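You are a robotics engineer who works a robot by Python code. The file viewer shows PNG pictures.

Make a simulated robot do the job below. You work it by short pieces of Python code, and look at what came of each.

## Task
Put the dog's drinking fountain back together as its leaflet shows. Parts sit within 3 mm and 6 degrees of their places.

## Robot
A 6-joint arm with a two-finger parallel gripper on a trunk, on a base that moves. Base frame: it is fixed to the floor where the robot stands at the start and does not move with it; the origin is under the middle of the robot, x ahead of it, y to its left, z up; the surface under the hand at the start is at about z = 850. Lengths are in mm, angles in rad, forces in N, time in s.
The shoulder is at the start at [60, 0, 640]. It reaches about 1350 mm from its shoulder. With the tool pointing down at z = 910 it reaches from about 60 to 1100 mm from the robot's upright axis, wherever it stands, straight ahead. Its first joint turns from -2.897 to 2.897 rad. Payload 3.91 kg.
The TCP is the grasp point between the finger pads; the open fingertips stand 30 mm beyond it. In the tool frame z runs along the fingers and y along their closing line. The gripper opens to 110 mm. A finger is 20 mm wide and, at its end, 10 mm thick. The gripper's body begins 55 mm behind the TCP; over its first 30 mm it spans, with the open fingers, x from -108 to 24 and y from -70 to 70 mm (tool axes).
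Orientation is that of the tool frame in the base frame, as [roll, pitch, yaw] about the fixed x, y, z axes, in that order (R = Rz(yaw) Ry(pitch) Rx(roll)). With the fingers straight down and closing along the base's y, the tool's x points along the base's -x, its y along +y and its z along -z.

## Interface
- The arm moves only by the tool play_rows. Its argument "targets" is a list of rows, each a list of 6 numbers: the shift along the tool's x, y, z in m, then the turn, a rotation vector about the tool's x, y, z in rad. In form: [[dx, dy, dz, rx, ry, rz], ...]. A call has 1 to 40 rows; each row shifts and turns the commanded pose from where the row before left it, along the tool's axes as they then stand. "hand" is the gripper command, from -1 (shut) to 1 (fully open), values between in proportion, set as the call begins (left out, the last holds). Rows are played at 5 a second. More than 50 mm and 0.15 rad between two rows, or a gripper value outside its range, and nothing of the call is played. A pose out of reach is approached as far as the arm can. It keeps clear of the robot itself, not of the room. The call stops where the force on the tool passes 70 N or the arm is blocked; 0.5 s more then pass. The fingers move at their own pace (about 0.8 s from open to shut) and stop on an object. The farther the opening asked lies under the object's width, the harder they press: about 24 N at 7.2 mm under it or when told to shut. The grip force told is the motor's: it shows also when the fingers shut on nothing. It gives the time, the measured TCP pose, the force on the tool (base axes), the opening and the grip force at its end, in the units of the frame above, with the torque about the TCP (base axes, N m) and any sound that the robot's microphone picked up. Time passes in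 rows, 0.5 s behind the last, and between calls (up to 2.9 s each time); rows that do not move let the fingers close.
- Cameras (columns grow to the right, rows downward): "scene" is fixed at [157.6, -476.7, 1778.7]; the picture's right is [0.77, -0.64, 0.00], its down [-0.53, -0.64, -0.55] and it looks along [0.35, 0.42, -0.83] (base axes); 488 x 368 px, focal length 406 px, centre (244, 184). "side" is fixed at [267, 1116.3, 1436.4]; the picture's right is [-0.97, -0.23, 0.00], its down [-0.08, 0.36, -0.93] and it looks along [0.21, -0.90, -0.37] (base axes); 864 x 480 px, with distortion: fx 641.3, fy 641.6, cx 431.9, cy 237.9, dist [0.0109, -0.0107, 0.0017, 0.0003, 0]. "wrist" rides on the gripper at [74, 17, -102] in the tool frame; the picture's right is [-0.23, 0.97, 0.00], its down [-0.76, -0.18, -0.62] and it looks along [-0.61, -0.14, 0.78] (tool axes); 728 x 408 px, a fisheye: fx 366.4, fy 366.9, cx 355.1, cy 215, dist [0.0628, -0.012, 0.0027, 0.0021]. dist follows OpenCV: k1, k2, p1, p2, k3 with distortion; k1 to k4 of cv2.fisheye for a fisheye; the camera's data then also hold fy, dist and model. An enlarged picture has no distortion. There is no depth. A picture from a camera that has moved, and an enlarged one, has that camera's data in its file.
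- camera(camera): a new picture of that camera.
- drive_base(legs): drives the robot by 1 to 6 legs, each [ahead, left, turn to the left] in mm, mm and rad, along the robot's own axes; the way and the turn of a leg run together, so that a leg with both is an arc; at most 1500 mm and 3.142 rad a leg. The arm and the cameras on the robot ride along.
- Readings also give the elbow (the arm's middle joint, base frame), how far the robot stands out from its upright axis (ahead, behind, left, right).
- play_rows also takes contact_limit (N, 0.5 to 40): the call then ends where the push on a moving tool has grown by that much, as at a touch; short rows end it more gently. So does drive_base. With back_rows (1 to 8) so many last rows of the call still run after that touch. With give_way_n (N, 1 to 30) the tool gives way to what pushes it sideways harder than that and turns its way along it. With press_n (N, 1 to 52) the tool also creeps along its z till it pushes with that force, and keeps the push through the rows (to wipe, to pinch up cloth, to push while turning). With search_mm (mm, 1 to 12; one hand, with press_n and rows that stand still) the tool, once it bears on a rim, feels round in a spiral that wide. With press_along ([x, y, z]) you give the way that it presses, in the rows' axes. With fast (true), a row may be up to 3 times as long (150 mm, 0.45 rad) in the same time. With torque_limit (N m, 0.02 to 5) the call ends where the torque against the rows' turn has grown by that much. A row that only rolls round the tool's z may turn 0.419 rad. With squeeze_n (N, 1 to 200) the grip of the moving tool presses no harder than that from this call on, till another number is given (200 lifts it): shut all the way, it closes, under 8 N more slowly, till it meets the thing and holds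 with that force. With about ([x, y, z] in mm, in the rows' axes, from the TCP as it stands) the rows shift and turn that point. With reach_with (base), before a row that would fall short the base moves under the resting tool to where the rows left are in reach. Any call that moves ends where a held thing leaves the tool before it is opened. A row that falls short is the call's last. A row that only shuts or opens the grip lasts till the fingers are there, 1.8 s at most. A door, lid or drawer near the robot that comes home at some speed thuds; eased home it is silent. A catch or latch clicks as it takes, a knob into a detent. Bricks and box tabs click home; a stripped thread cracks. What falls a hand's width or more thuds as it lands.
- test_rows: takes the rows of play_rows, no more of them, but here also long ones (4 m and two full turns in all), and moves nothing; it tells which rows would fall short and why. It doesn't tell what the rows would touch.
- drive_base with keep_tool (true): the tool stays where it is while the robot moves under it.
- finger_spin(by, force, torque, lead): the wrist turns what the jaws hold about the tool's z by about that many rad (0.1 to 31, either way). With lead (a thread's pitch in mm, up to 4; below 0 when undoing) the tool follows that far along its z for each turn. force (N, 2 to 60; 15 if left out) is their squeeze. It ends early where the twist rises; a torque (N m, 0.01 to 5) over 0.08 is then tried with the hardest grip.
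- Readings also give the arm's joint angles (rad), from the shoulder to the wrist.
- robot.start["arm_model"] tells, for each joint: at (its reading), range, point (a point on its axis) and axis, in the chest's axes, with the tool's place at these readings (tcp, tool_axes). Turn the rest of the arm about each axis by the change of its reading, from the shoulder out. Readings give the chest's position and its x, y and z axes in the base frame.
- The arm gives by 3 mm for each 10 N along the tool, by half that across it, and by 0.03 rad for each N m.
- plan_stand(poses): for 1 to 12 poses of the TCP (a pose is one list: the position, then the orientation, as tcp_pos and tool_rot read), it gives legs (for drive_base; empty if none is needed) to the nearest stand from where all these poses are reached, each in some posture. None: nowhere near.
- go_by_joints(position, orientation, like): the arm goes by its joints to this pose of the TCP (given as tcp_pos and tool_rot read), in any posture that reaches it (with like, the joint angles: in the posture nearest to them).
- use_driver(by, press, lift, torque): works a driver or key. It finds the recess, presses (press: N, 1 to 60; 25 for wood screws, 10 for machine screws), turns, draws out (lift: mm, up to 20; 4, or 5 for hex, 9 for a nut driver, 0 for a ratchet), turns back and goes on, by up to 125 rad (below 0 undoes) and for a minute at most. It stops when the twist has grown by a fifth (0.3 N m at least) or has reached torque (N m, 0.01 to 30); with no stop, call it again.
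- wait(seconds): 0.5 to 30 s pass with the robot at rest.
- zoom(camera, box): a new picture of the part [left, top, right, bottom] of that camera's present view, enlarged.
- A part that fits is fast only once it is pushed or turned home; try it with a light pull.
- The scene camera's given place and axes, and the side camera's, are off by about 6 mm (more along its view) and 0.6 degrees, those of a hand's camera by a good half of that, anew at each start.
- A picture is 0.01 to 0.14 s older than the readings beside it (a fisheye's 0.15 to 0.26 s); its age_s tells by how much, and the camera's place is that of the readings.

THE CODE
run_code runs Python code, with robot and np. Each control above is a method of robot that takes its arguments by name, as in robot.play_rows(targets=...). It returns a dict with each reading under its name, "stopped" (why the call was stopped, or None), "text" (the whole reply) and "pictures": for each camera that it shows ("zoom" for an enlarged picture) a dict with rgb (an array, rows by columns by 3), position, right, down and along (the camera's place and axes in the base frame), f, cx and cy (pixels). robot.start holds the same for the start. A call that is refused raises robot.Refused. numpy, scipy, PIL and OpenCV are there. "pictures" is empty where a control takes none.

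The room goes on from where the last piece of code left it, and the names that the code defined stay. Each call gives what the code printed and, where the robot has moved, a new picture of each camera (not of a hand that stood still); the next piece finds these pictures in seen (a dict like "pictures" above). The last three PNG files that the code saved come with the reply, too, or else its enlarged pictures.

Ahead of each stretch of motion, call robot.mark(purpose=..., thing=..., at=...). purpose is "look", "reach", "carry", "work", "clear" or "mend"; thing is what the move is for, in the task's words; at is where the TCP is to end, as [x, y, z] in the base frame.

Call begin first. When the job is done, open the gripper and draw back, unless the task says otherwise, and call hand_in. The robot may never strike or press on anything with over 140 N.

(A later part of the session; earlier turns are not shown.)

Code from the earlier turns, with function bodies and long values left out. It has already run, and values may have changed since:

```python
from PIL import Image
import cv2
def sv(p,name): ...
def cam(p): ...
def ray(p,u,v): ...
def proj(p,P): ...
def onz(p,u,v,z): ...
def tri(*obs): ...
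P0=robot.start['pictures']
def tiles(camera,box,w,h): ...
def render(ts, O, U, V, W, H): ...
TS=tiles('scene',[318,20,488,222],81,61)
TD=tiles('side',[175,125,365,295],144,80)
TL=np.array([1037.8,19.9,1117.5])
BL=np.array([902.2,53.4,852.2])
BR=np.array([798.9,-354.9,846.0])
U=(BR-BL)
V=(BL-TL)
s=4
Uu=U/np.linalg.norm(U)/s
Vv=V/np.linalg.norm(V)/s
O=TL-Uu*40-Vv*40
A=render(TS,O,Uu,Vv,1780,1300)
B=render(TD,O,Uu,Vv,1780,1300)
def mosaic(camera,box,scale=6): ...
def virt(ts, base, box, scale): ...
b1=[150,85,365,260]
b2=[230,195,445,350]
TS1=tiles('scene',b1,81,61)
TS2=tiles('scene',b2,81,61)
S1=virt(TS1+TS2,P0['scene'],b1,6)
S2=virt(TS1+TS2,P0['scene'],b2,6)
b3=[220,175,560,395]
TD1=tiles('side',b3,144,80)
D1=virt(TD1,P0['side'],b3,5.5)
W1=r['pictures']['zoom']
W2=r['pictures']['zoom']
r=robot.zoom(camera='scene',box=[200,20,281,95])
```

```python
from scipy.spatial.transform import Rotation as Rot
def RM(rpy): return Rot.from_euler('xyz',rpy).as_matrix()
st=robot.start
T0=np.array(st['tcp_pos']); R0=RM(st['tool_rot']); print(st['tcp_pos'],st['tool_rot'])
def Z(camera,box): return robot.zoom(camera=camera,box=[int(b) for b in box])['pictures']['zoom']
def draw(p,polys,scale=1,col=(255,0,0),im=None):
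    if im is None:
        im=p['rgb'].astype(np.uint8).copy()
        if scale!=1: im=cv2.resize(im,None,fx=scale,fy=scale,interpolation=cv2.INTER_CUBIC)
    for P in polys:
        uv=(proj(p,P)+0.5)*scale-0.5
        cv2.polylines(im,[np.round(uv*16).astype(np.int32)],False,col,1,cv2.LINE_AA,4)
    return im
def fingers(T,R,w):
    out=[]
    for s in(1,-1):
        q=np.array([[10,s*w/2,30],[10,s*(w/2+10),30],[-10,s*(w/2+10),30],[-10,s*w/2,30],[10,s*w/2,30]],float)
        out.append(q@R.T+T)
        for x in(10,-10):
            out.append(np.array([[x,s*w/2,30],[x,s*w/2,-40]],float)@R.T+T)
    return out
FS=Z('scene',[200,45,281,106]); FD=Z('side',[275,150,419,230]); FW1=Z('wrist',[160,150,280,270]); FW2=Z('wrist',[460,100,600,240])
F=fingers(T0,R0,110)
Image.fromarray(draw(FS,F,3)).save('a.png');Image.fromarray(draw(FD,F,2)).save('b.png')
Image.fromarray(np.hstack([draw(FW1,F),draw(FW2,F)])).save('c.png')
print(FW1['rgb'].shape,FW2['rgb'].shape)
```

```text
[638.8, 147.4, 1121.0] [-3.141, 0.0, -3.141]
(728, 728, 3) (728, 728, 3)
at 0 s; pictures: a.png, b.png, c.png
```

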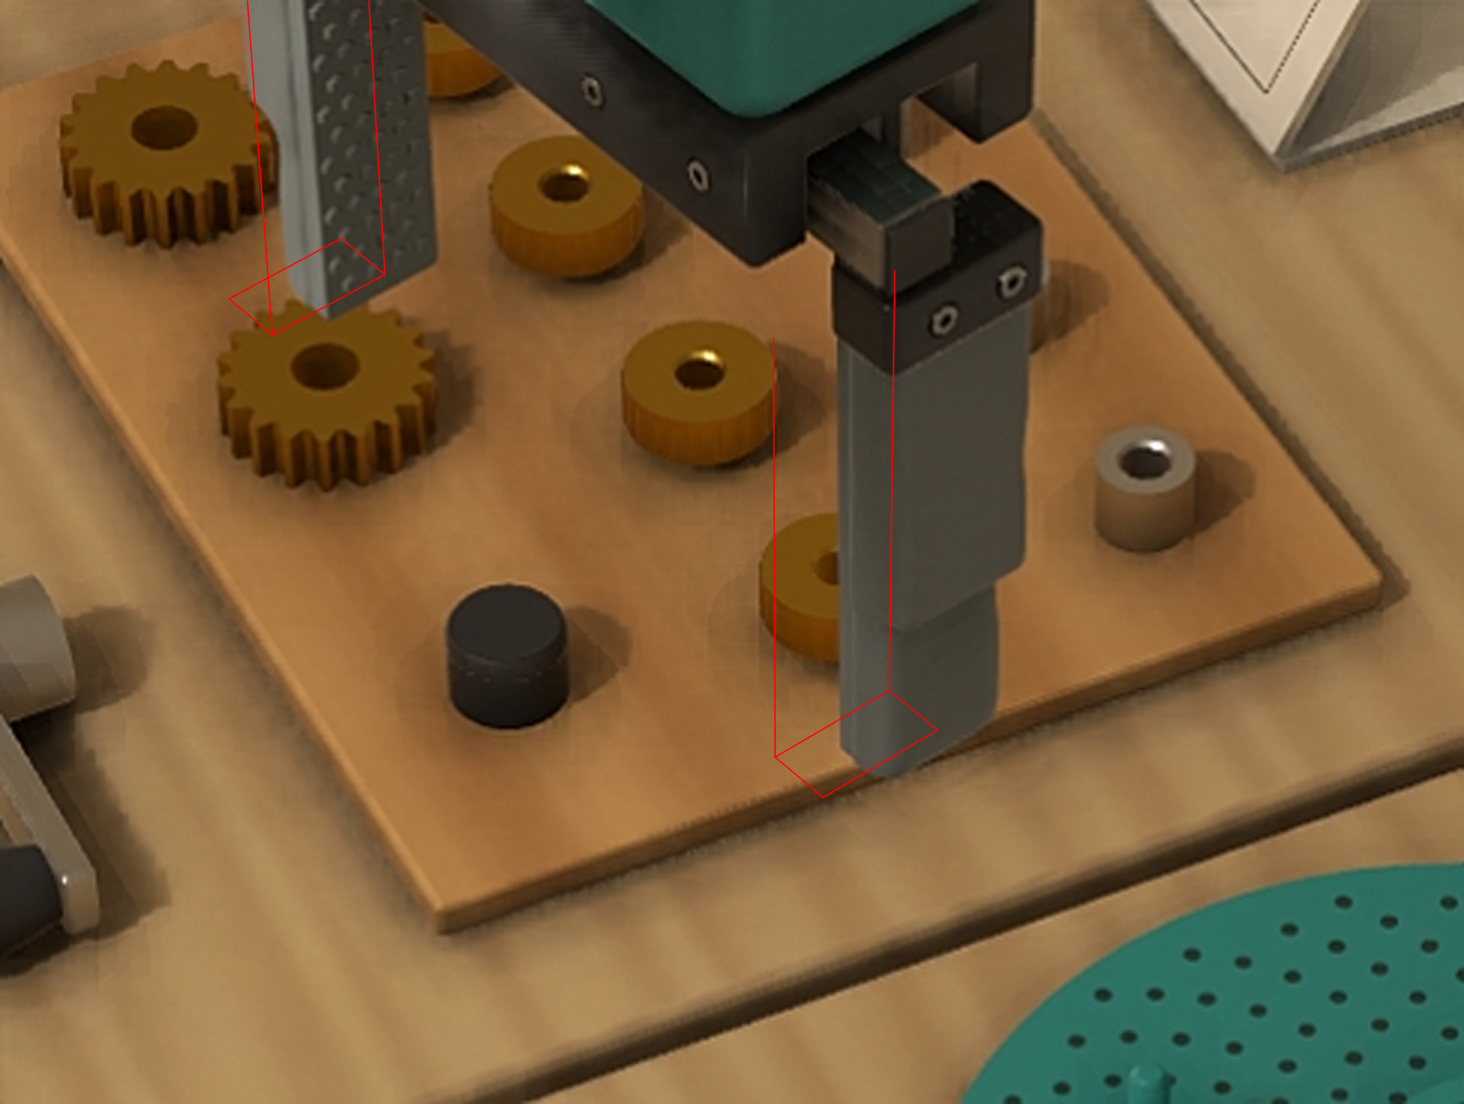

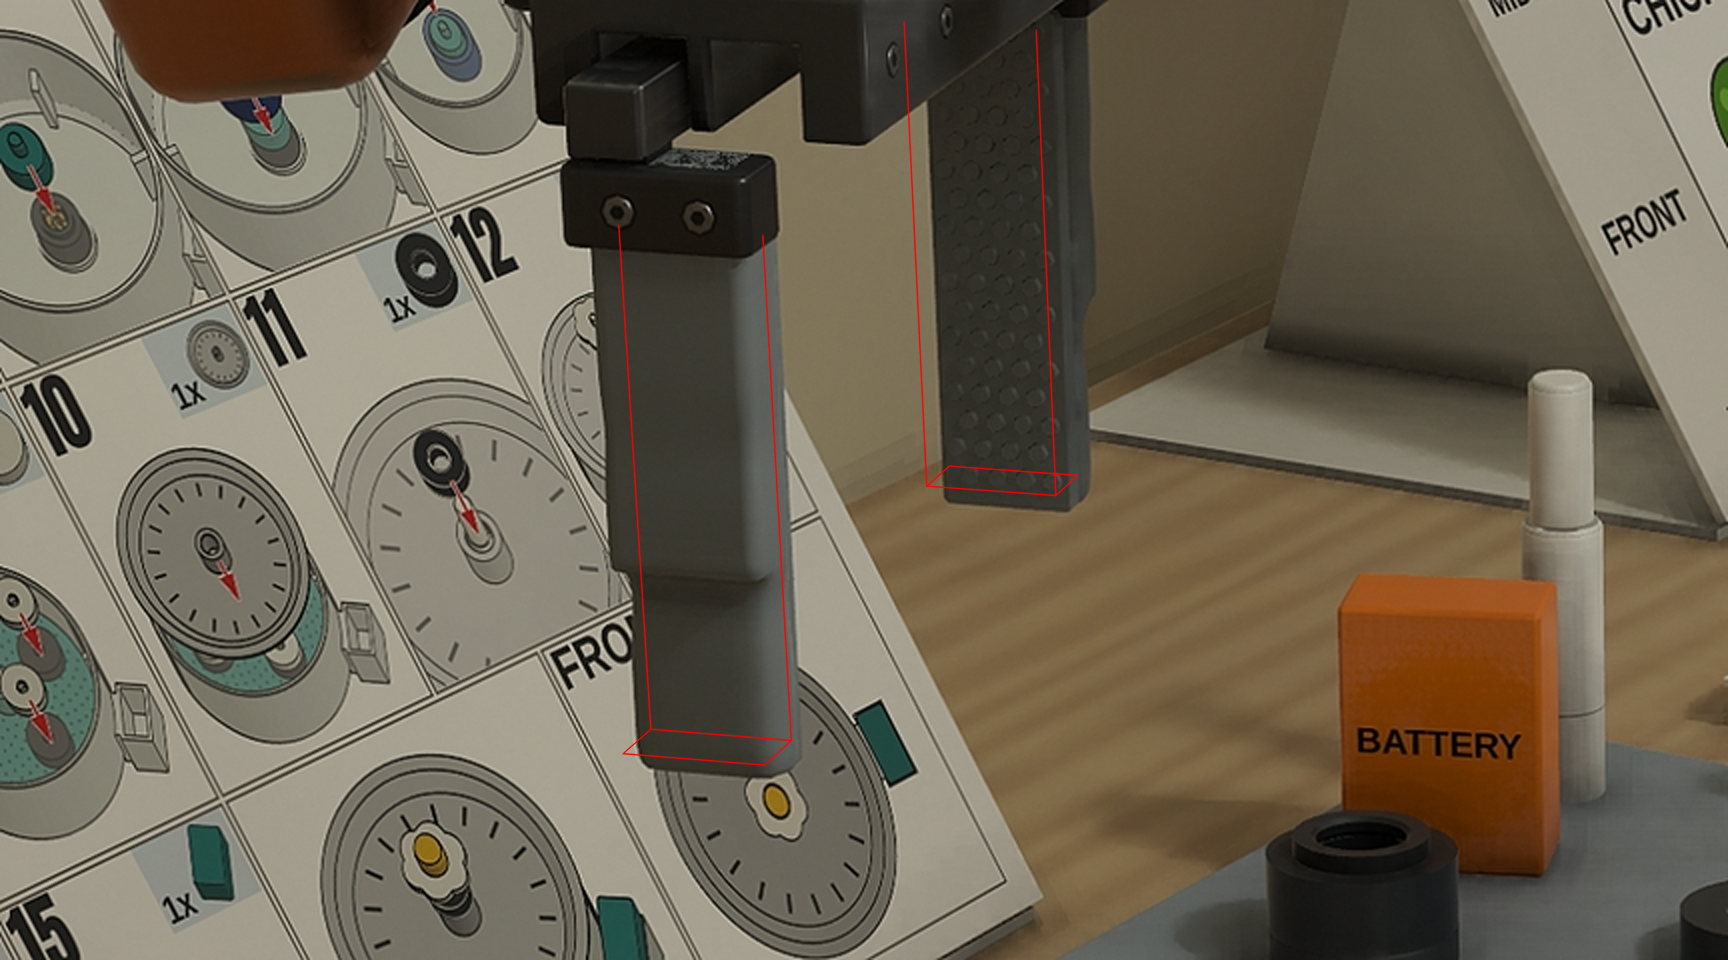

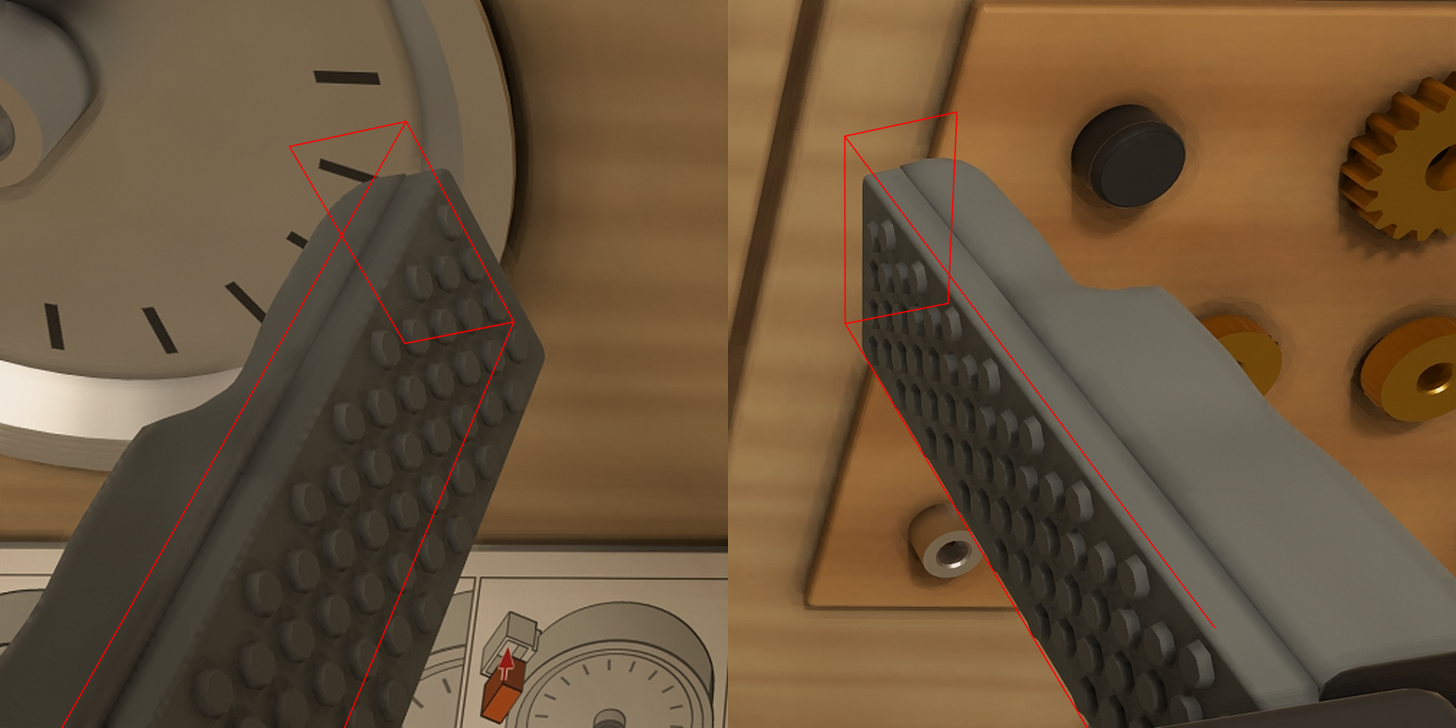

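```python
from scipy.optimize import least_squares
from scipy import ndimage as ndi
CAL={'scene':np.zeros(6),'side':np.zeros(6),'wrist':np.zeros(6)}
def which(p):
    if 'cam' in p: return p['cam']
    x=np.array(p['position'])
    if np.linalg.norm(x-[157.6,-476.7,1778.7])<1: return 'scene'
    if np.linalg.norm(x-[267,1116.3,1436.4])<1: return 'side'
    return 'wrist'
def cor(p,cal=None):
    c=(cal or CAL)[which(p)]
    M=np.stack([p['right'],p['down'],p['along']],1).astype(float)
    u,_,vt=np.linalg.svd(M); M=u@vt
    M2=M@Rot.from_rotvec(c[3:]).as_matrix()
    q=dict(p); q['cam']=which(p); q['position']=np.array(p['position'])+M@c[:3]
    q['right'],q['down'],q['along']=M2.T
    return q
pts={
'K1':[(S1,553,287),(D1,725,761),(W1,319,219)],
'K2':[(S1,437,331),(D1,884,803),(W1,319,7)],
'K3':[(S1,470.5,188),(D1,613,871),(W1,547,194)],
'K4':[(S1,171,431),(D1,1262,903)],
'W1':[(S1,330,231),(D1,798,948)],
'W2':[(S1,246,282),(D1,962,968)],
'W3':[(S1,118,305),(D1,1120,1042)],
'W4':[(S1,272,370),(D1,1078,888)],
'hub':[(S1,792,140),(D1,325,677),(W1,385,588)],
'lid':[(S1,1010,540),(D1,800,438),(W2,535,510)],
'pump':[(S2,907,174),(D1,927,245),(W2,292,583)],
'ring':[(S2,800,342),(D1,1112,278),(W2,190,479)],
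'tube':[(S2,1170,317),(D1,1017,35),(W2,58,657)],
'imp':[(S2,1009,483),(D1,1143,177),(W2,70,527)],
'flower':[(S2,398,602),(D1,1549,295)],
'sleeve':[(S2,648,507),(D1,1343,254)],
'cover':[(S2,584,255),(D1,1172,312)],
'm1':[(S1,664,331),(D1,690,724),(W1,222,324)],
'm2':[(S1,528,132),(D1,425,925),(W1,612,326)],
'm3':[(S1,20,319),(D1,1222,1160)],
'm4':[(S1,127,539),(D1,1428,912)],
'm5':[(S2,925,56),(D1,756,319),(W2,430,617)],
'm6':[(S2,267,902),(D1,1792,346)],
}
def sc(u,v,s): return ((u+.5)/s-.5,(v+.5)/s-.5)
tp=[(FS,*sc(329,320,3),[10,55,30]),(FS,*sc(437,263,3),[-10,55,30]),(FS,*sc(841,748,3),[10,-55,30]),
(FD,*sc(944,502,2),[-10,-55,30]),(FD,*sc(1071,512,2),[10,-55,30]),
(FW1,445,167,[10,-55,30]),(FW1,546,355,[-10,-55,30]),(FW2,135,177,[10,55,30]),(FW2,135,362,[-10,55,30])]
names=list(pts); X0=np.array([tri(*pts[n])[0] for n in names])
def mmres(q,X,u,v):
    return (proj(q,X)[0]-[u,v])*((X-q['position'])@q['along'])/q['f']
def fun(x):
    cal={'scene':x[:6],'side':x[6:12],'wrist':x[12:18]}
    X=x[18:].reshape(-1,3); r=[]; cc={}
    def g(p):
        if id(p) not in cc: cc[id(p)]=cor(p,cal)
        return cc[id(p)]
    for n,P in zip(names,X):
        for p,u,v in pts[n]: r+=list(mmres(g(p),P,u,v)/0.4)
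    for p,u,v,q in tp: r+=list(mmres(g(p),T0+R0@q,u,v)/0.3)
    for k,s in(('scene',1),('side',1),('wrist',.55)):
        r+=list(cal[k][:3]/(np.array([4,4,7])*s))+list(cal[k][3:]/(0.007*s))
    Xd=dict(zip(names,X))
    for grp in(['K1','K2','K3','K4'],['W1','W2','W3','W4'],['m1','m2','m3','m4','m5','m6']):
        z=np.array([Xd[k][2] for k in grp]); r+=list((z-z.mean())/0.3)
    return np.array(r)
s=least_squares(fun,np.r_[np.zeros(18),X0.ravel()],x_scale=np.r_[np.tile([1,1,1,.001,.001,.001],3),np.ones(X0.size)])
x=s.x; CAL={'scene':x[:6],'side':x[6:12],'wrist':x[12:18]}
np.set_printoptions(precision=3,suppress=True,linewidth=150)
print(CAL, s.cost, np.abs(s.fun).max())
PX=dict(zip(names,x[18:].reshape(-1,3)))
for n in names: print(n,PX[n].round(1),np.round(tri(*[(cor(p),u,v) for p,u,v in pts[n]])[1],2))
for p,u,v,q in tp: print(mmres(cor(p),T0+R0@q,u,v))
```

```text
{'scene': array([-3.637, -3.92 ,  9.289, -0.003, -0.005,  0.002]), 'side': array([-1.566, -2.532,  5.508,  0.   , -0.001, -0.002]), 'wrist': array([-2.274, -3.201, -1.825,  0.   , -0.001, -0.001])} 66.79878023919363 3.7352234687988917
K1 [647.4 133.4 870.6] [0.05 0.37 0.4 ]
K2 [588.2 148.1 870.4] [0.47 0.17 0.58]
K3 [657.1 209.7 870.6] [0.08 0.43 0.38]
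K4 [455.7 180.6 870.4] [0.16 0.16]
W1 [588.1 234.5 867.5] [0.2 0.2]
W2 [536.7 234.  867.6] [0.04 0.04]
W3 [480.8 262.  867.6] [0.02 0.02]
W4 [514.2 181.4 867.7] [0.04 0.04]
hub [795.2 124.8 879.9] [0.32 0.26 0.48]
lid [ 705.1 -115.8  877.1] [0.81 0.21 0.99]
pump [ 714.1 -321.2  885.8] [0.27 0.89 1.05]
ring [ 632.7 -339.6  868.7] [0.3  0.39 0.62]
tube [ 700.6 -431.5  952.4] [0.55 0.54 0.57]
imp [ 639.9 -431.2  886.1] [0.46 0.16 0.6 ]
flower [ 431.2 -316.3  887.4] [0.46 0.46]
sleeve [ 528.7 -350.2  885.9] [0.08 0.08]
cover [ 586.5 -261.8  886.2] [0.28 0.28]
m1 [678.4  86.9 856.4] [0.23 0.26 0.29]
m2 [712.3 231.2 856.4] [0.63 0.22 0.6 ]
m3 [443.2 295.2 856. ] [0.08 0.08]
m4 [408.7 151.8 856.5] [0.72 0.72]
m5 [ 784.5 -282.9  856.2] [0.63 1.19 1.55]
m6 [ 328.6 -359.7  856.3] [0.32 0.32]
[-0.07   0.373]
[ 0.658 -0.304]
[-0.41   0.007]
[-0.191 -0.111]
[ 0.208 -0.157]
[ 0.021 -0.219]
[0.234 0.369]
[ 0.021 -0.059]
[-0.101 -0.373]
at 0 s; pictures: none, as the robot has not moved
```

```python
def circ(c,n=90,a0=0,a1=2*np.pi):
    a=np.linspace(a0,a1,n); return np.stack([c[0]+c[3]*np.cos(a),c[1]+c[3]*np.sin(a),np.full(n,c[2])],1)
_g={}
def blur(p):
    k=id(p['rgb'])
    if k not in _g or _g[k][0] is not p['rgb']:
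        if len(_g)>30: _g.clear()
        _g[k]=(p['rgb'],cv2.GaussianBlur(np.sqrt(p['rgb'].astype(np.float32)+4)*16,(0,0),1.0))
    return _g[k][1]
def edges(q,P,Pn,smm,thr=1.5):
    # P curve points, Pn points a little further along the curve; q corrected cam
    uv=proj(q,P); t=proj(q,Pn)-uv; t/=np.linalg.norm(t,axis=1,keepdims=True)+1e-9
    n=np.stack([t[:,1],-t[:,0]],1)
    ppm=q['f']/np.mean((P-q['position'])@q['along'])
    S=max(2.0,smm*ppm); ss=np.arange(-S-1,S+1.01,0.5)
    im=blur(q); h,w=im.shape[:2]
    xy=(uv[:,None]+ss[None,:,None]*n[:,None]).astype(np.float32)
    ok=(xy[...,0].min(1)>1)&(xy[...,0].max(1)<w-2)&(xy[...,1].min(1)>1)&(xy[...,1].max(1)<h-2)
    v=0
    for k in(-1,0,1):
        z=xy+(k*1.5*t[:,None]).astype(np.float32)
        v=v+cv2.remap(im,z[...,0],z[...,1],cv2.INTER_LINEAR)/3
    g=np.linalg.norm(v[:,2:]-v[:,:-2],axis=2); s2=ss[1:-1]
    gw=g*(1-0.3*(s2/S)**2)[None]
    i=np.argmax(gw,1); ok&=(i>0)&(i<len(s2)-1); i=np.clip(i,1,len(s2)-2); r=np.arange(len(P))
    a,b,c=g[r,i-1],g[r,i],g[r,i+1]; ok&=b>thr
    d=np.clip(0.5*(a-c)/(a-2*b+c-1e-9),-1,1)*0.5
    e=uv+(s2[i]+d)[:,None]*n
    return e,n,ok,ppm
def fitc(views,c0,free=(0,1,2,3),sm=(2.5,1.5,1,0.8),n=72,show=False,arc=None):
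    # views: list of pictures or (picture,a0,a1)
    c=np.array(c0,float); free=list(free)
    V=[(cor(v),0,2*np.pi) if isinstance(v,dict) else (cor(v[0]),v[1],v[2]) for v in views]
    for s_ in sm:
        E=[]
        for q,a0,a1 in V:
            e,nn,ok,ppm=edges(q,circ(c,n,a0,a1),circ(c,n,a0+.01,a1+.01),s_); E.append((q,a0,a1,e,nn,ok,ppm))
        def f(x):
            cc=c.copy(); cc[free]=x
            return np.concatenate([(((proj(q,circ(cc,n,a0,a1))-e)*nn).sum(1)/ppm)[ok] for q,a0,a1,e,nn,ok,ppm in E])
        r=least_squares(f,c[free],loss='cauchy',f_scale=max(0.15,s_/6)); c[free]=r.x
    return c,(round(float(np.median(np.abs(r.fun))),2),int((np.abs(r.fun)<0.4).sum()),len(r.fun))
def cyl(c,z0):
    return [circ(c),circ([c[0],c[1],z0,c[3]])]
C={}
for k in['K1','K2','K3','K4','W1','W2','W3','W4']:
    C[k],e=fitc([S1,D1],[*PX[k],20]); h,e2=fitc([S1,D1],[*C[k][:3],5],sm=(1,.8,.6)); print(k,C[k],e,h,e2)
for k,V,r in[('hub',[S1,D1,W1],15),('hub',[S1,D1,W1],10.5),('lid',[S1,D1],15),('lid',[S1,D1],10),('pump',[S2,D1],15),('pump',[S2,D1],10),('ring',[S2,D1],18),('ring',[S2,D1],8),('sleeve',[S2,D1],29),('sleeve',[S2,D1],21),('tube',[S2,D1],7),('cover',[S2,D1],6)]:
    c,e=fitc(V,[*PX[k],r]); C[k+str(r)]=c; print(k,c,e)
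print(onz(cor(S1),466,699,860),tri((cor(S1),458,606),(cor(D1),1328,440)))
```

```text
K1 [647.89  133.676 871.058  21.809] (0.08, 136, 143) [647.637 133.645 870.041   4.096] (0.12, 128, 144)
K2 [588.181 148.605 870.982  21.775] (0.06, 135, 141) [588.142 148.694 871.09    5.265] (0.06, 108, 120)
K3 [657.84  209.793 871.028  21.847] (0.08, 133, 140) [657.873 209.885 871.156   5.283] (0.07, 99, 120)
K4 [456.277 180.57  870.793  21.801] (0.04, 138, 142) [456.099 180.571 869.794   4.109] (0.12, 118, 144)
W1 [588.511 234.956 867.934  21.881] (0.05, 143, 144) [588.343 234.866 866.852   4.151] (0.07, 126, 144)
W2 [537.187 234.316 867.848  21.906] (0.03, 143, 144) [537.107 234.239 866.709   4.113] (0.05, 131, 144)
W3 [481.131 262.096 867.738  21.877] (0.03, 143, 144) [481.056 262.066 866.579   4.121] (0.05, 133, 144)
W4 [514.572 181.552 867.886  21.859] (0.04, 144, 144) [514.536 181.525 866.815   4.099] (0.05, 139, 144)
hub [795.207 124.488 880.304  15.889] (0.09, 194, 216)
hub [795.055 124.507 879.615   9.71 ] (0.13, 175, 216)
lid [ 705.494 -115.891  877.08    15.892] (0.03, 134, 142)
lid [ 705.483 -115.81   876.302    9.636] (0.08, 123, 144)
pump [ 714.584 -320.871  885.571   14.295] (0.05, 139, 141)
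pump [ 714.607 -320.898  884.567    9.392] (0.09, 119, 144)
ring [ 632.789 -339.357  869.275   17.868] (0.04, 129, 140)
ring [ 632.641 -339.301  868.463    7.122] (0.16, 116, 138)
sleeve [ 528.611 -349.524  887.069   28.9  ] (0.05, 137, 144)
sleeve [ 528.611 -349.506  885.546   21.086] (0.07, 113, 144)
tube [ 701.057 -430.731  952.002    6.392] (0.08, 121, 141)
cover [ 586.442 -260.584  886.939    5.405] (0.16, 103, 143)
[474.226 -16.077 860.   ] (array([472.869, -18.68 , 939.944]), [np.float64(1.0247086037967217), np.float64(1.0247086037967106)])
at 0 s; pictures: none, as the robot has not moved
```

```python
def radius_at(p,c,u,v):
    X=onz(cor(p),u,v,c[2]); return np.hypot(*(X[:2]-c[:2]))
print(radius_at(S1,np.array([473,-18,940]),202,610),radius_at(S1,np.array([795,124.5,855]),606,180),radius_at(S1,np.array([705.5,-116,863]),766,560))
C['rim'],e=fitc([S1,D1],[473,-18,939,107],sm=(3,2,1)); print('rim',C['rim'],e)
C['str'],e=fitc([S1,D1,W1],[795,124.5,855,95],sm=(4,2,1)); print('str',C['str'],e)
C['lidrim'],e=fitc([S1,D1],[705.5,-116,863,109],sm=(4,3,2,1)); print('lidrim',C['lidrim'],e)
C['seat'],e=fitc([S1],[473,-18,862,25],free=(0,1,3),sm=(2,1,.8)); print('seat',C['seat'],e)
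for nm,a,b,c_ in[('p1',(681,117),(345,757),(484,506)),('p2',(822,66),(151,704),(471,661)),('p3',(902,170),(308,610),(292,661)),('p4',(758,225),(495,657),(286,503))]:
    print(nm,tri((cor(S1),*a),(cor(D1),*b),(cor(W1),*c_)))
L=[circ(C[k]) for k in C]
Image.fromarray(draw(cor(S1),L)).save('a.png');Image.fromarray(draw(cor(S2),L)).save('b.png');Image.fromarray(draw(cor(D1),L)).save('c.png')
```

```text
104.88683251232159 92.63885597156597 107.73175321765895
rim [473.554 -16.621 943.021 104.175] (0.13, 100, 126)
str [795.441 124.363 854.28   93.512] (0.12, 197, 215)
lidrim [ 705.926 -116.263  861.053  108.282] (0.27, 93, 135)
seat [473.861 -16.311 862.     24.366] (0.05, 72, 72)
p1 (array([764.974, 172.686, 878.535]), [np.float64(0.848906224641997), np.float64(0.33306378787508245), np.float64(0.8927687751861072)])
p2 (array([844.281, 154.499, 878.284]), [np.float64(0.7190100331751212), np.float64(0.8306328409151793), np.float64(0.39761658987623527)])
p3 (array([825.138,  75.696, 878.513]), [np.float64(0.6796401153623393), np.float64(0.39251811883434023), np.float64(0.2937677196614634)])
p4 (array([745.763,  94.644, 878.527]), [np.float64(0.5409106243475689), np.float64(0.15474023719408392), np.float64(0.45026026567996447)])
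at 0 s; pictures: a.png, b.png, c.png
```

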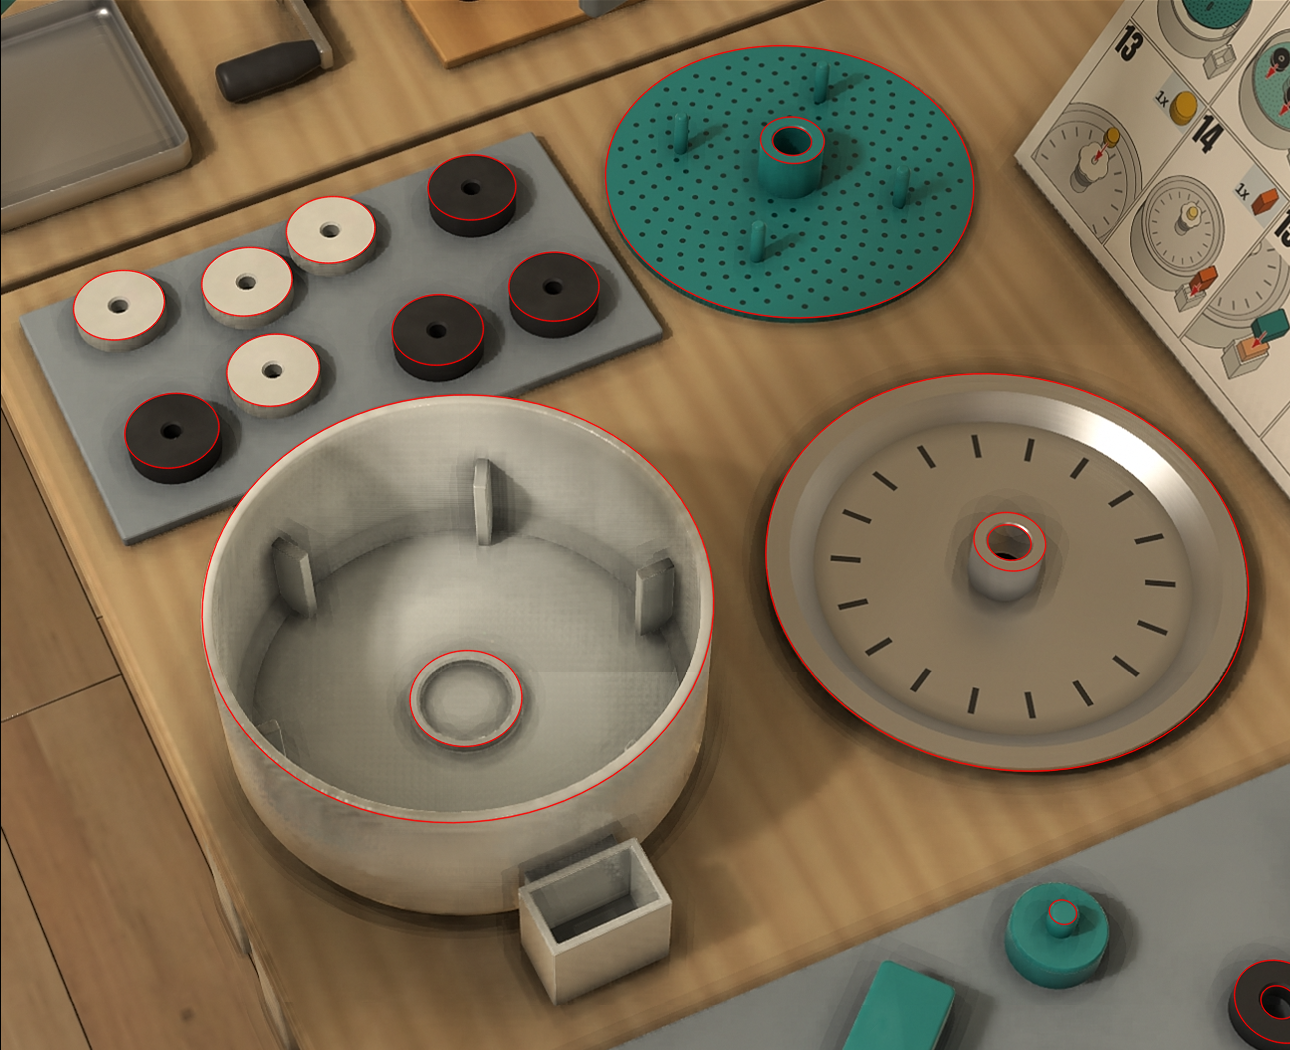

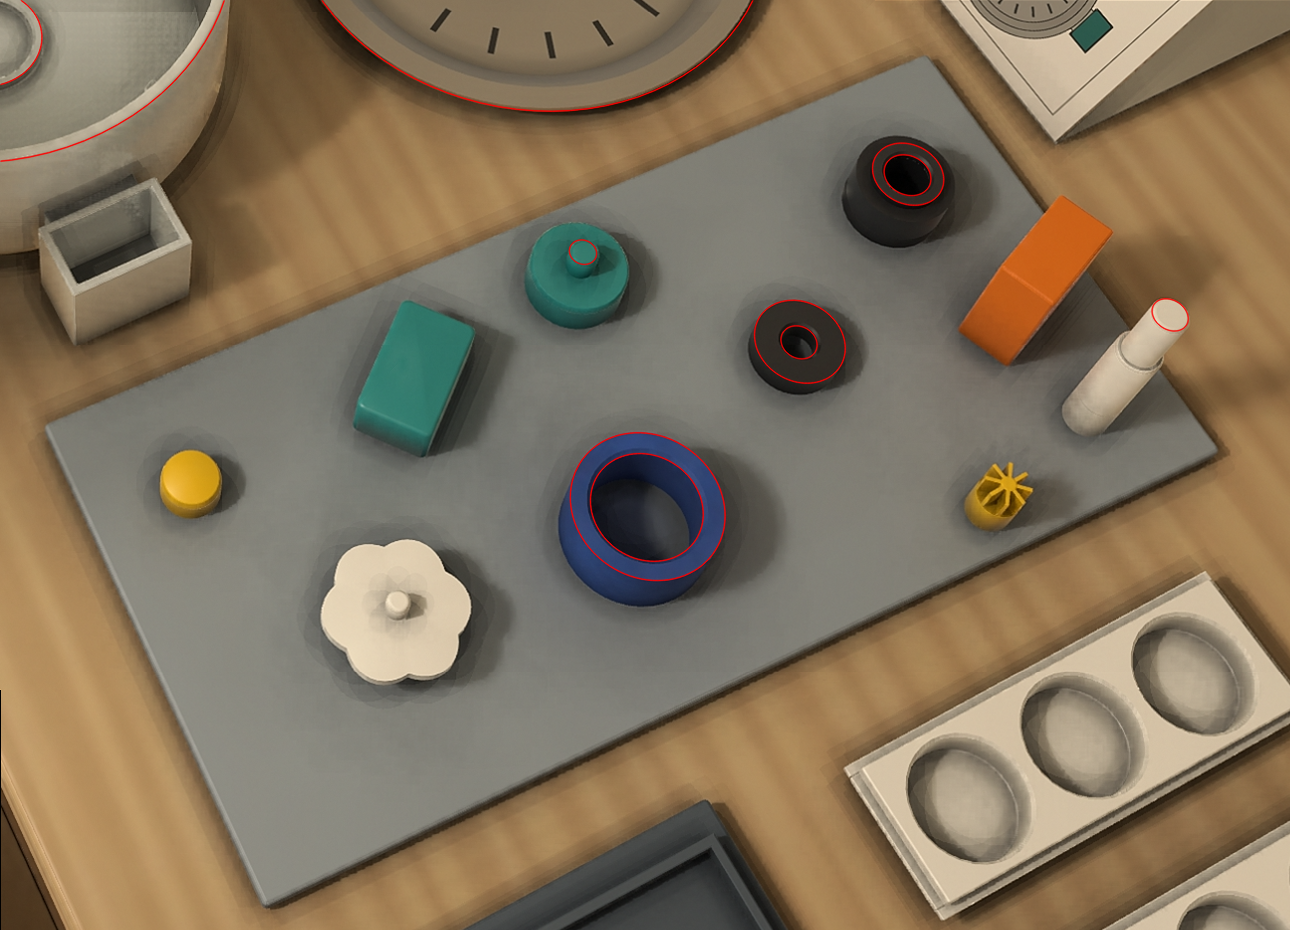

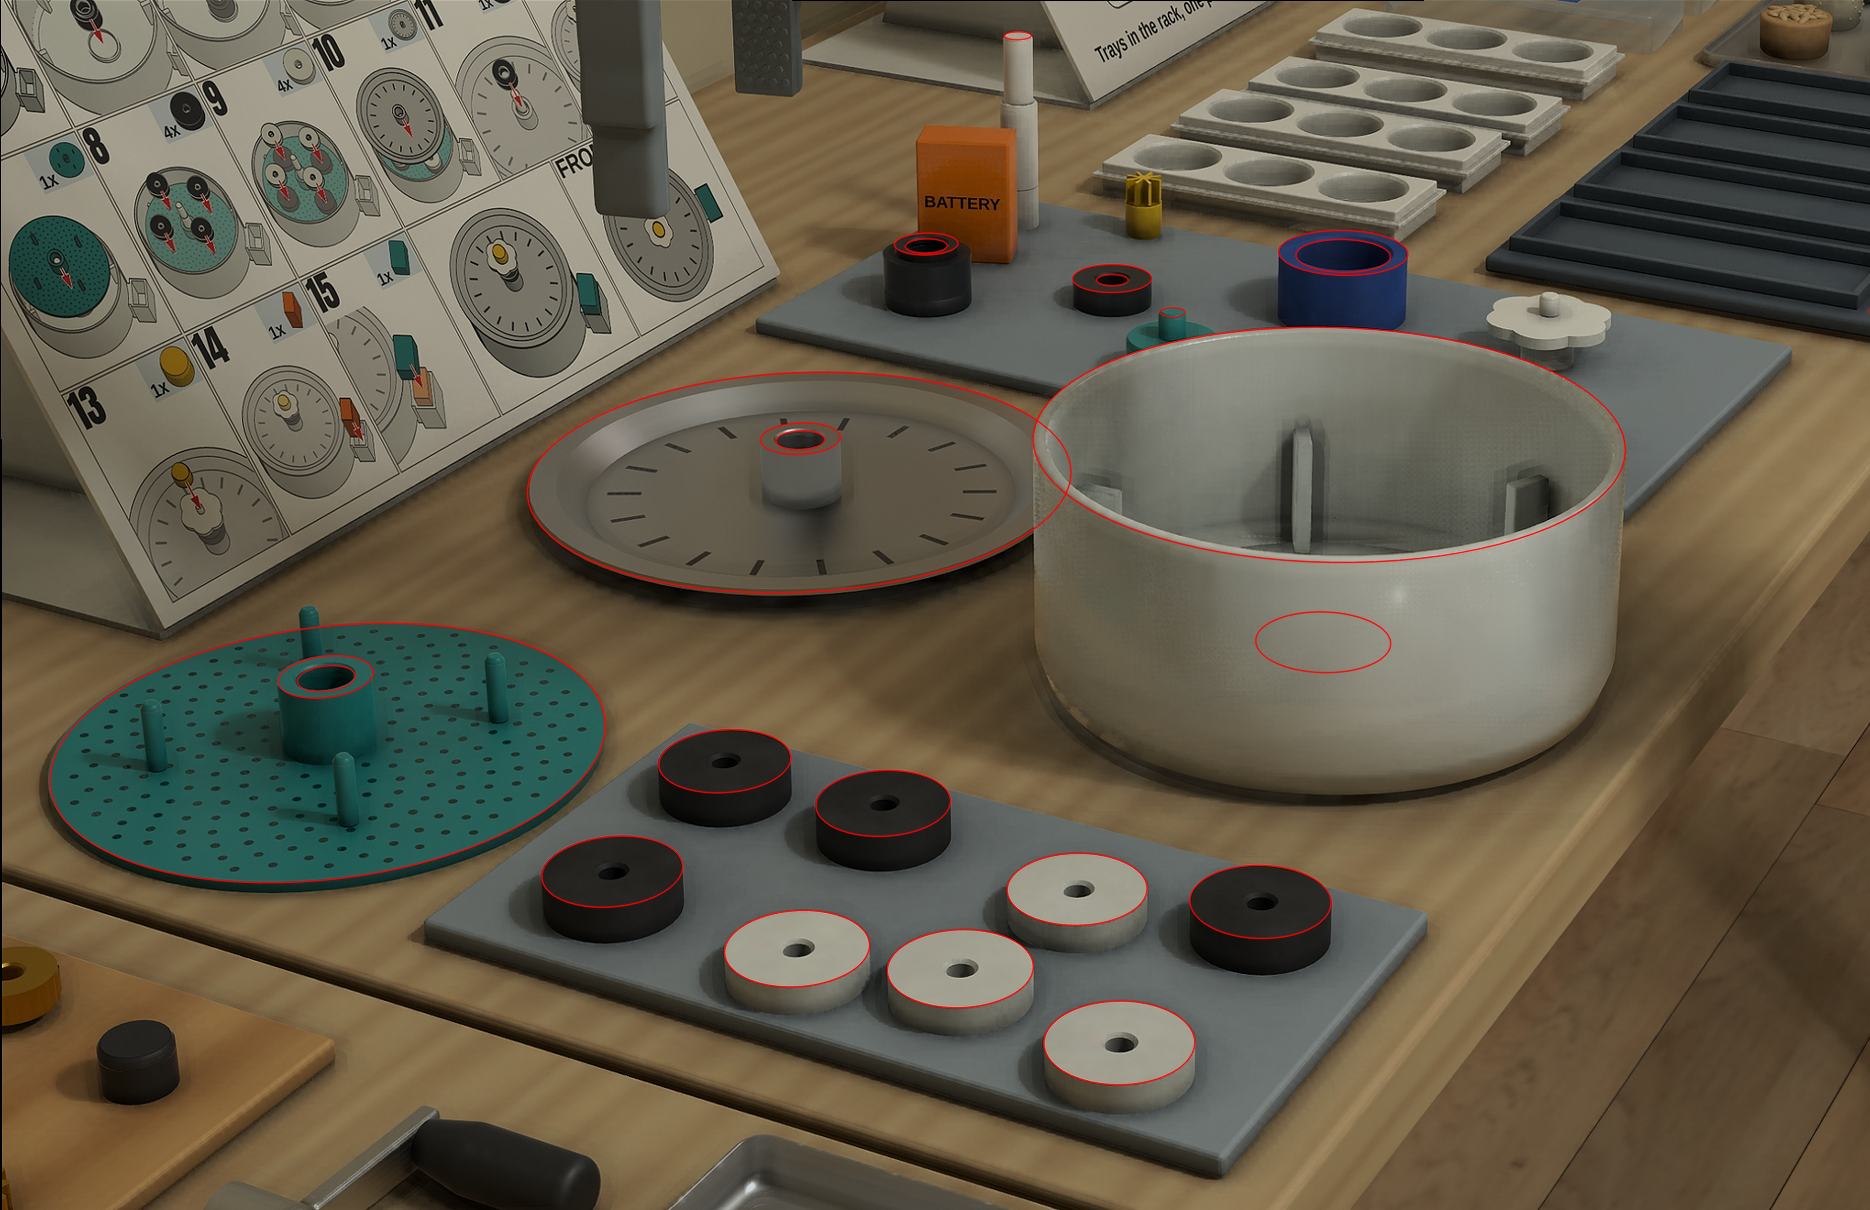

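```python
def crop(p,box,s):
    q=dict(p); im=p['rgb'][box[1]:box[3],box[0]:box[2]]
    q['rgb']=cv2.resize(im.astype(np.uint8),None,fx=s,fy=s,interpolation=cv2.INTER_CUBIC)
    q['f']=p['f']*s; q['cx']=(p['cx']-box[0]+.5)*s-.5; q['cy']=(p['cy']-box[1]+.5)*s-.5
    return q
BX=crop(S2,[20,160,520,540],3); sv(BX,'a.png')
BY=crop(S2,[820,110,1220,550],3); sv(BY,'b.png')
Image.fromarray(cv2.resize(A[830:1200,880:1700],None,fx=2.2,fy=2.2,interpolation=cv2.INTER_CUBIC)).save('c.png')
```

```text
at 0 s; pictures: a.png, b.png, c.png
```

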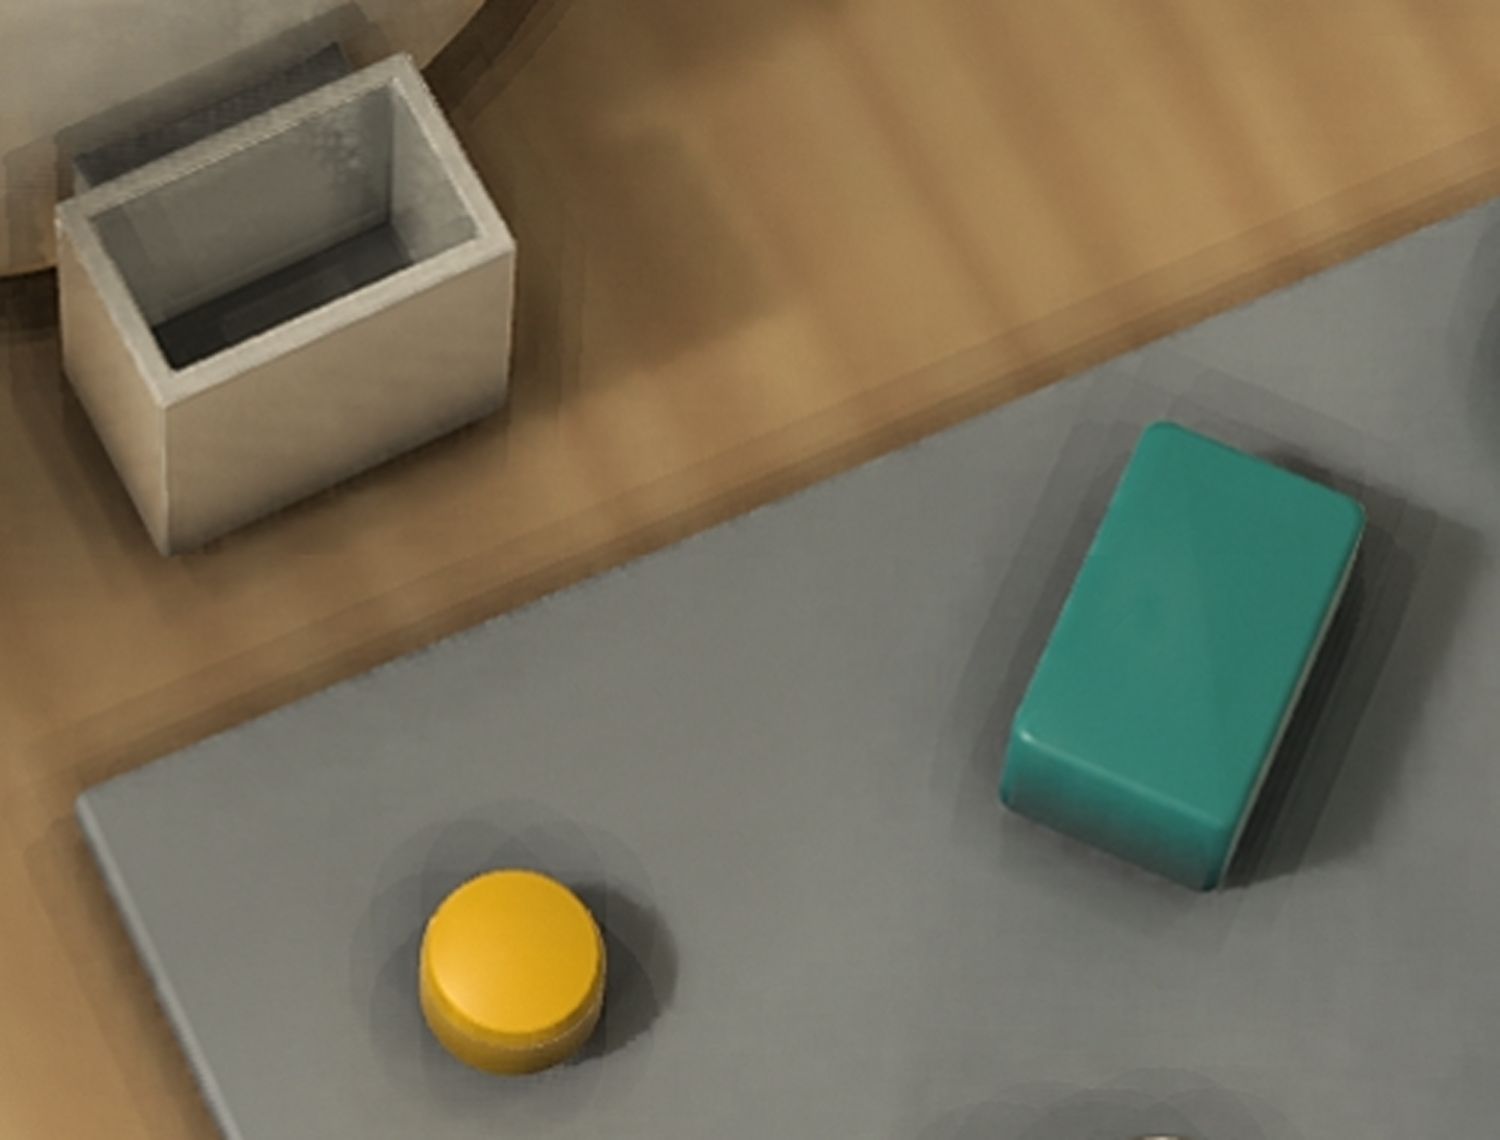

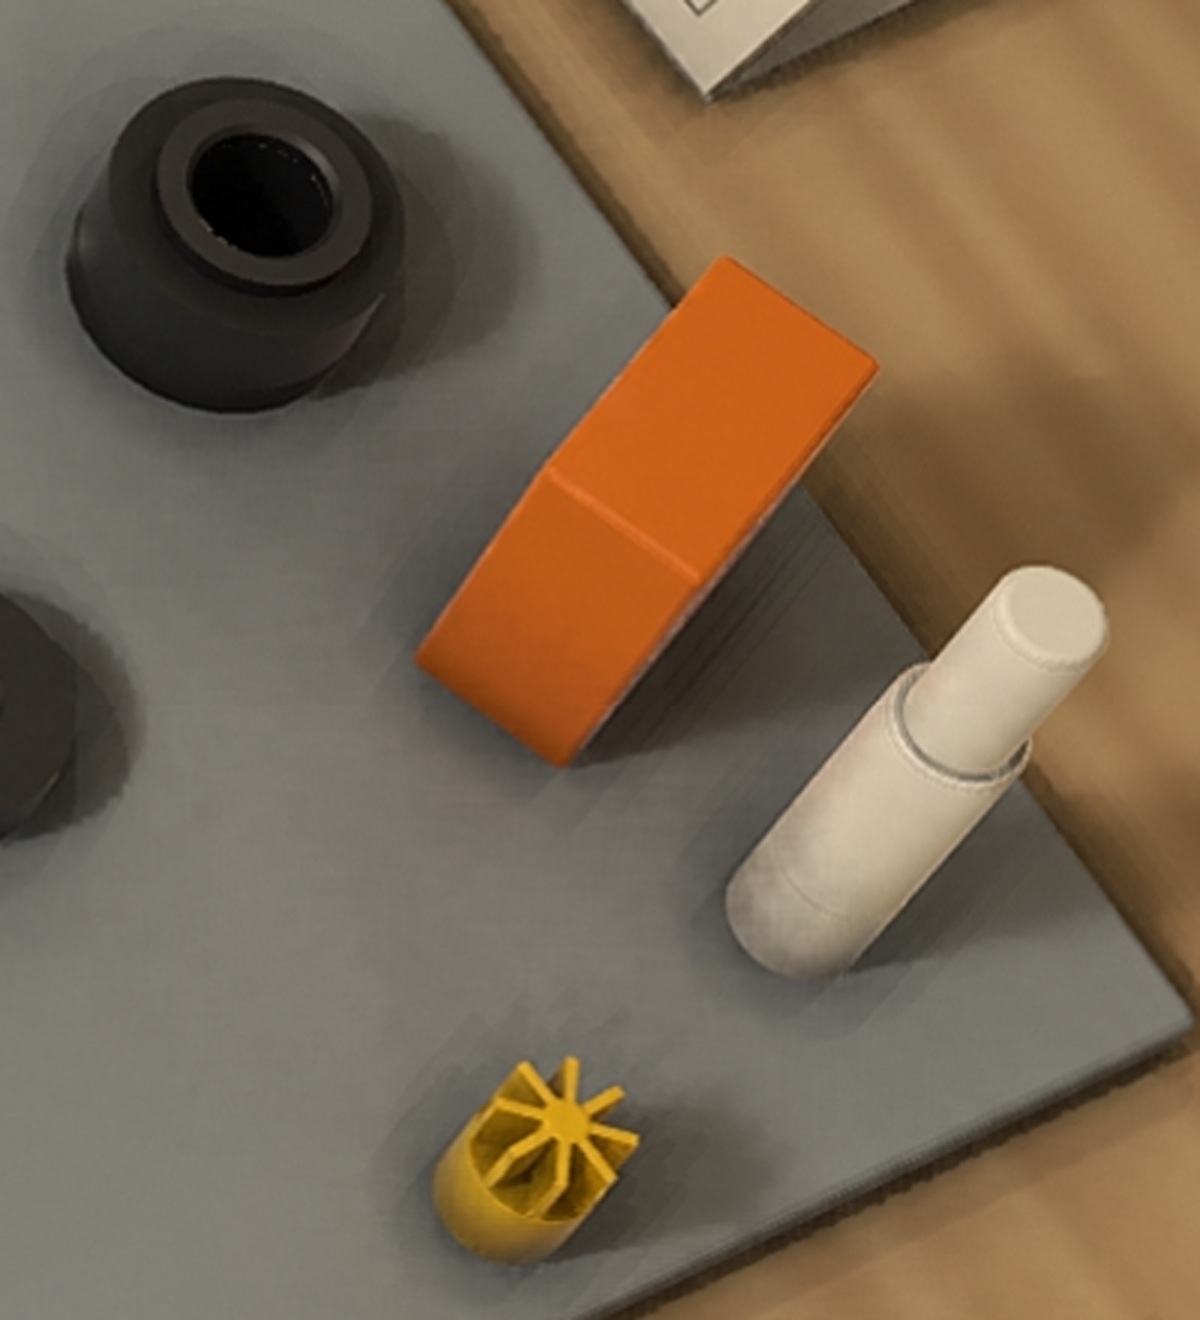

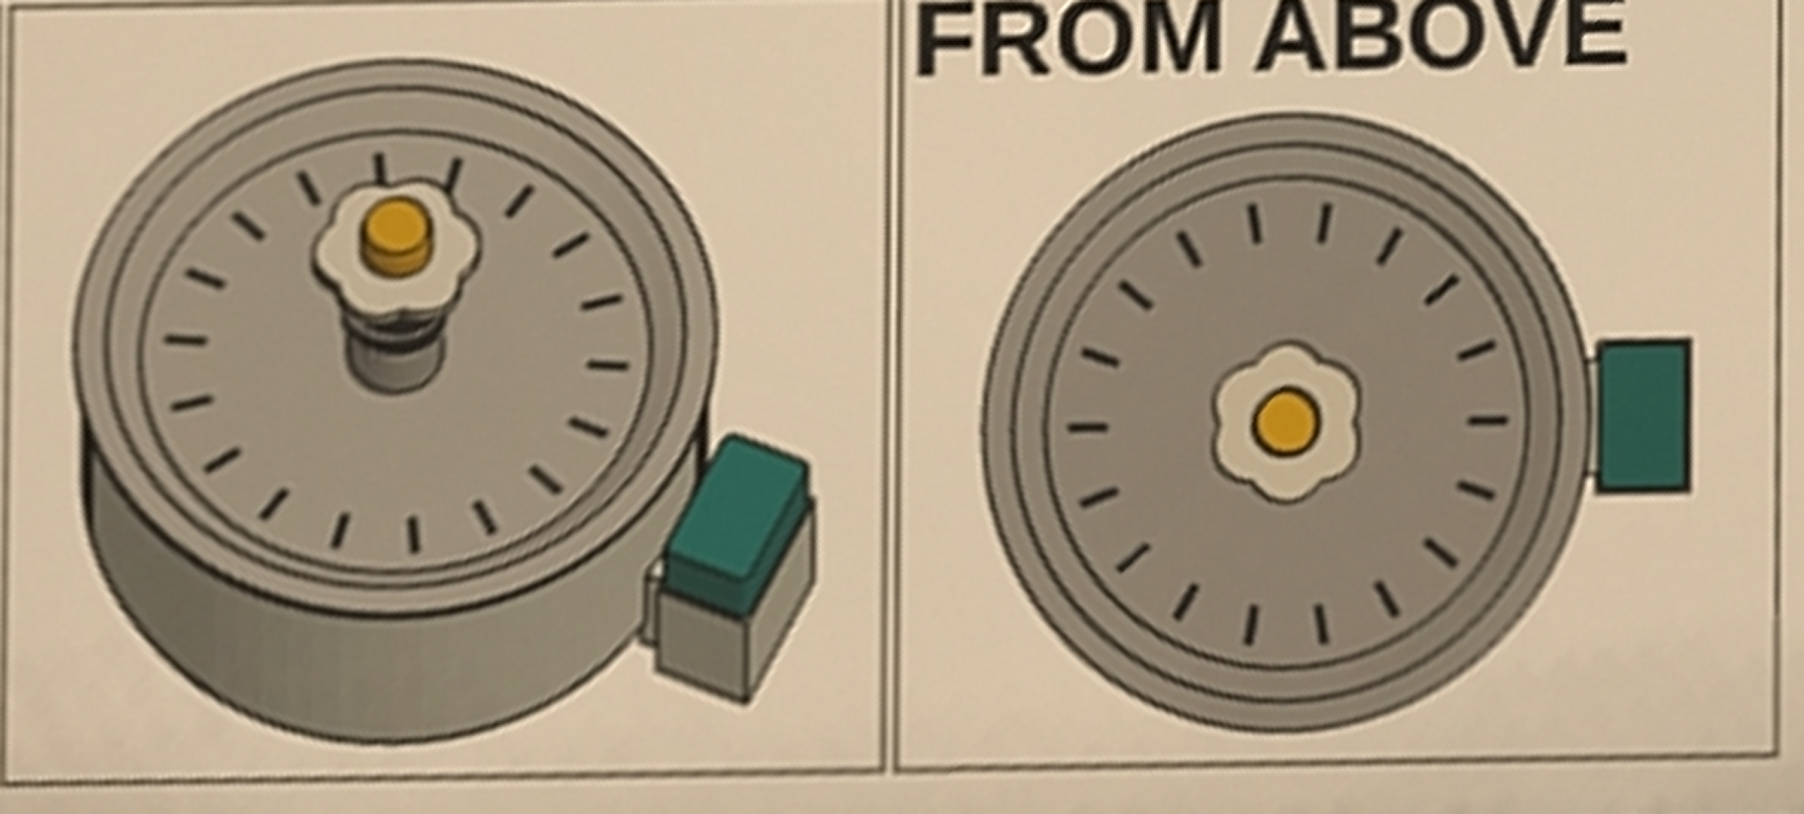

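```python
DY=crop(D1,[860,10,1640,390],2.4); sv(DY,'a.png')
Image.fromarray(cv2.resize(A[110:480,350:1160],None,fx=2.3,fy=2.3,interpolation=cv2.INTER_CUBIC)).save('b.png')
Image.fromarray(cv2.resize(np.hstack([A[110:480,1160:1700],A[830:1200,600:890]]),None,fx=2.3,fy=2.3,interpolation=cv2.INTER_CUBIC)).save('c.png')
```

```text
at 0 s; pictures: a.png, b.png, c.png
```

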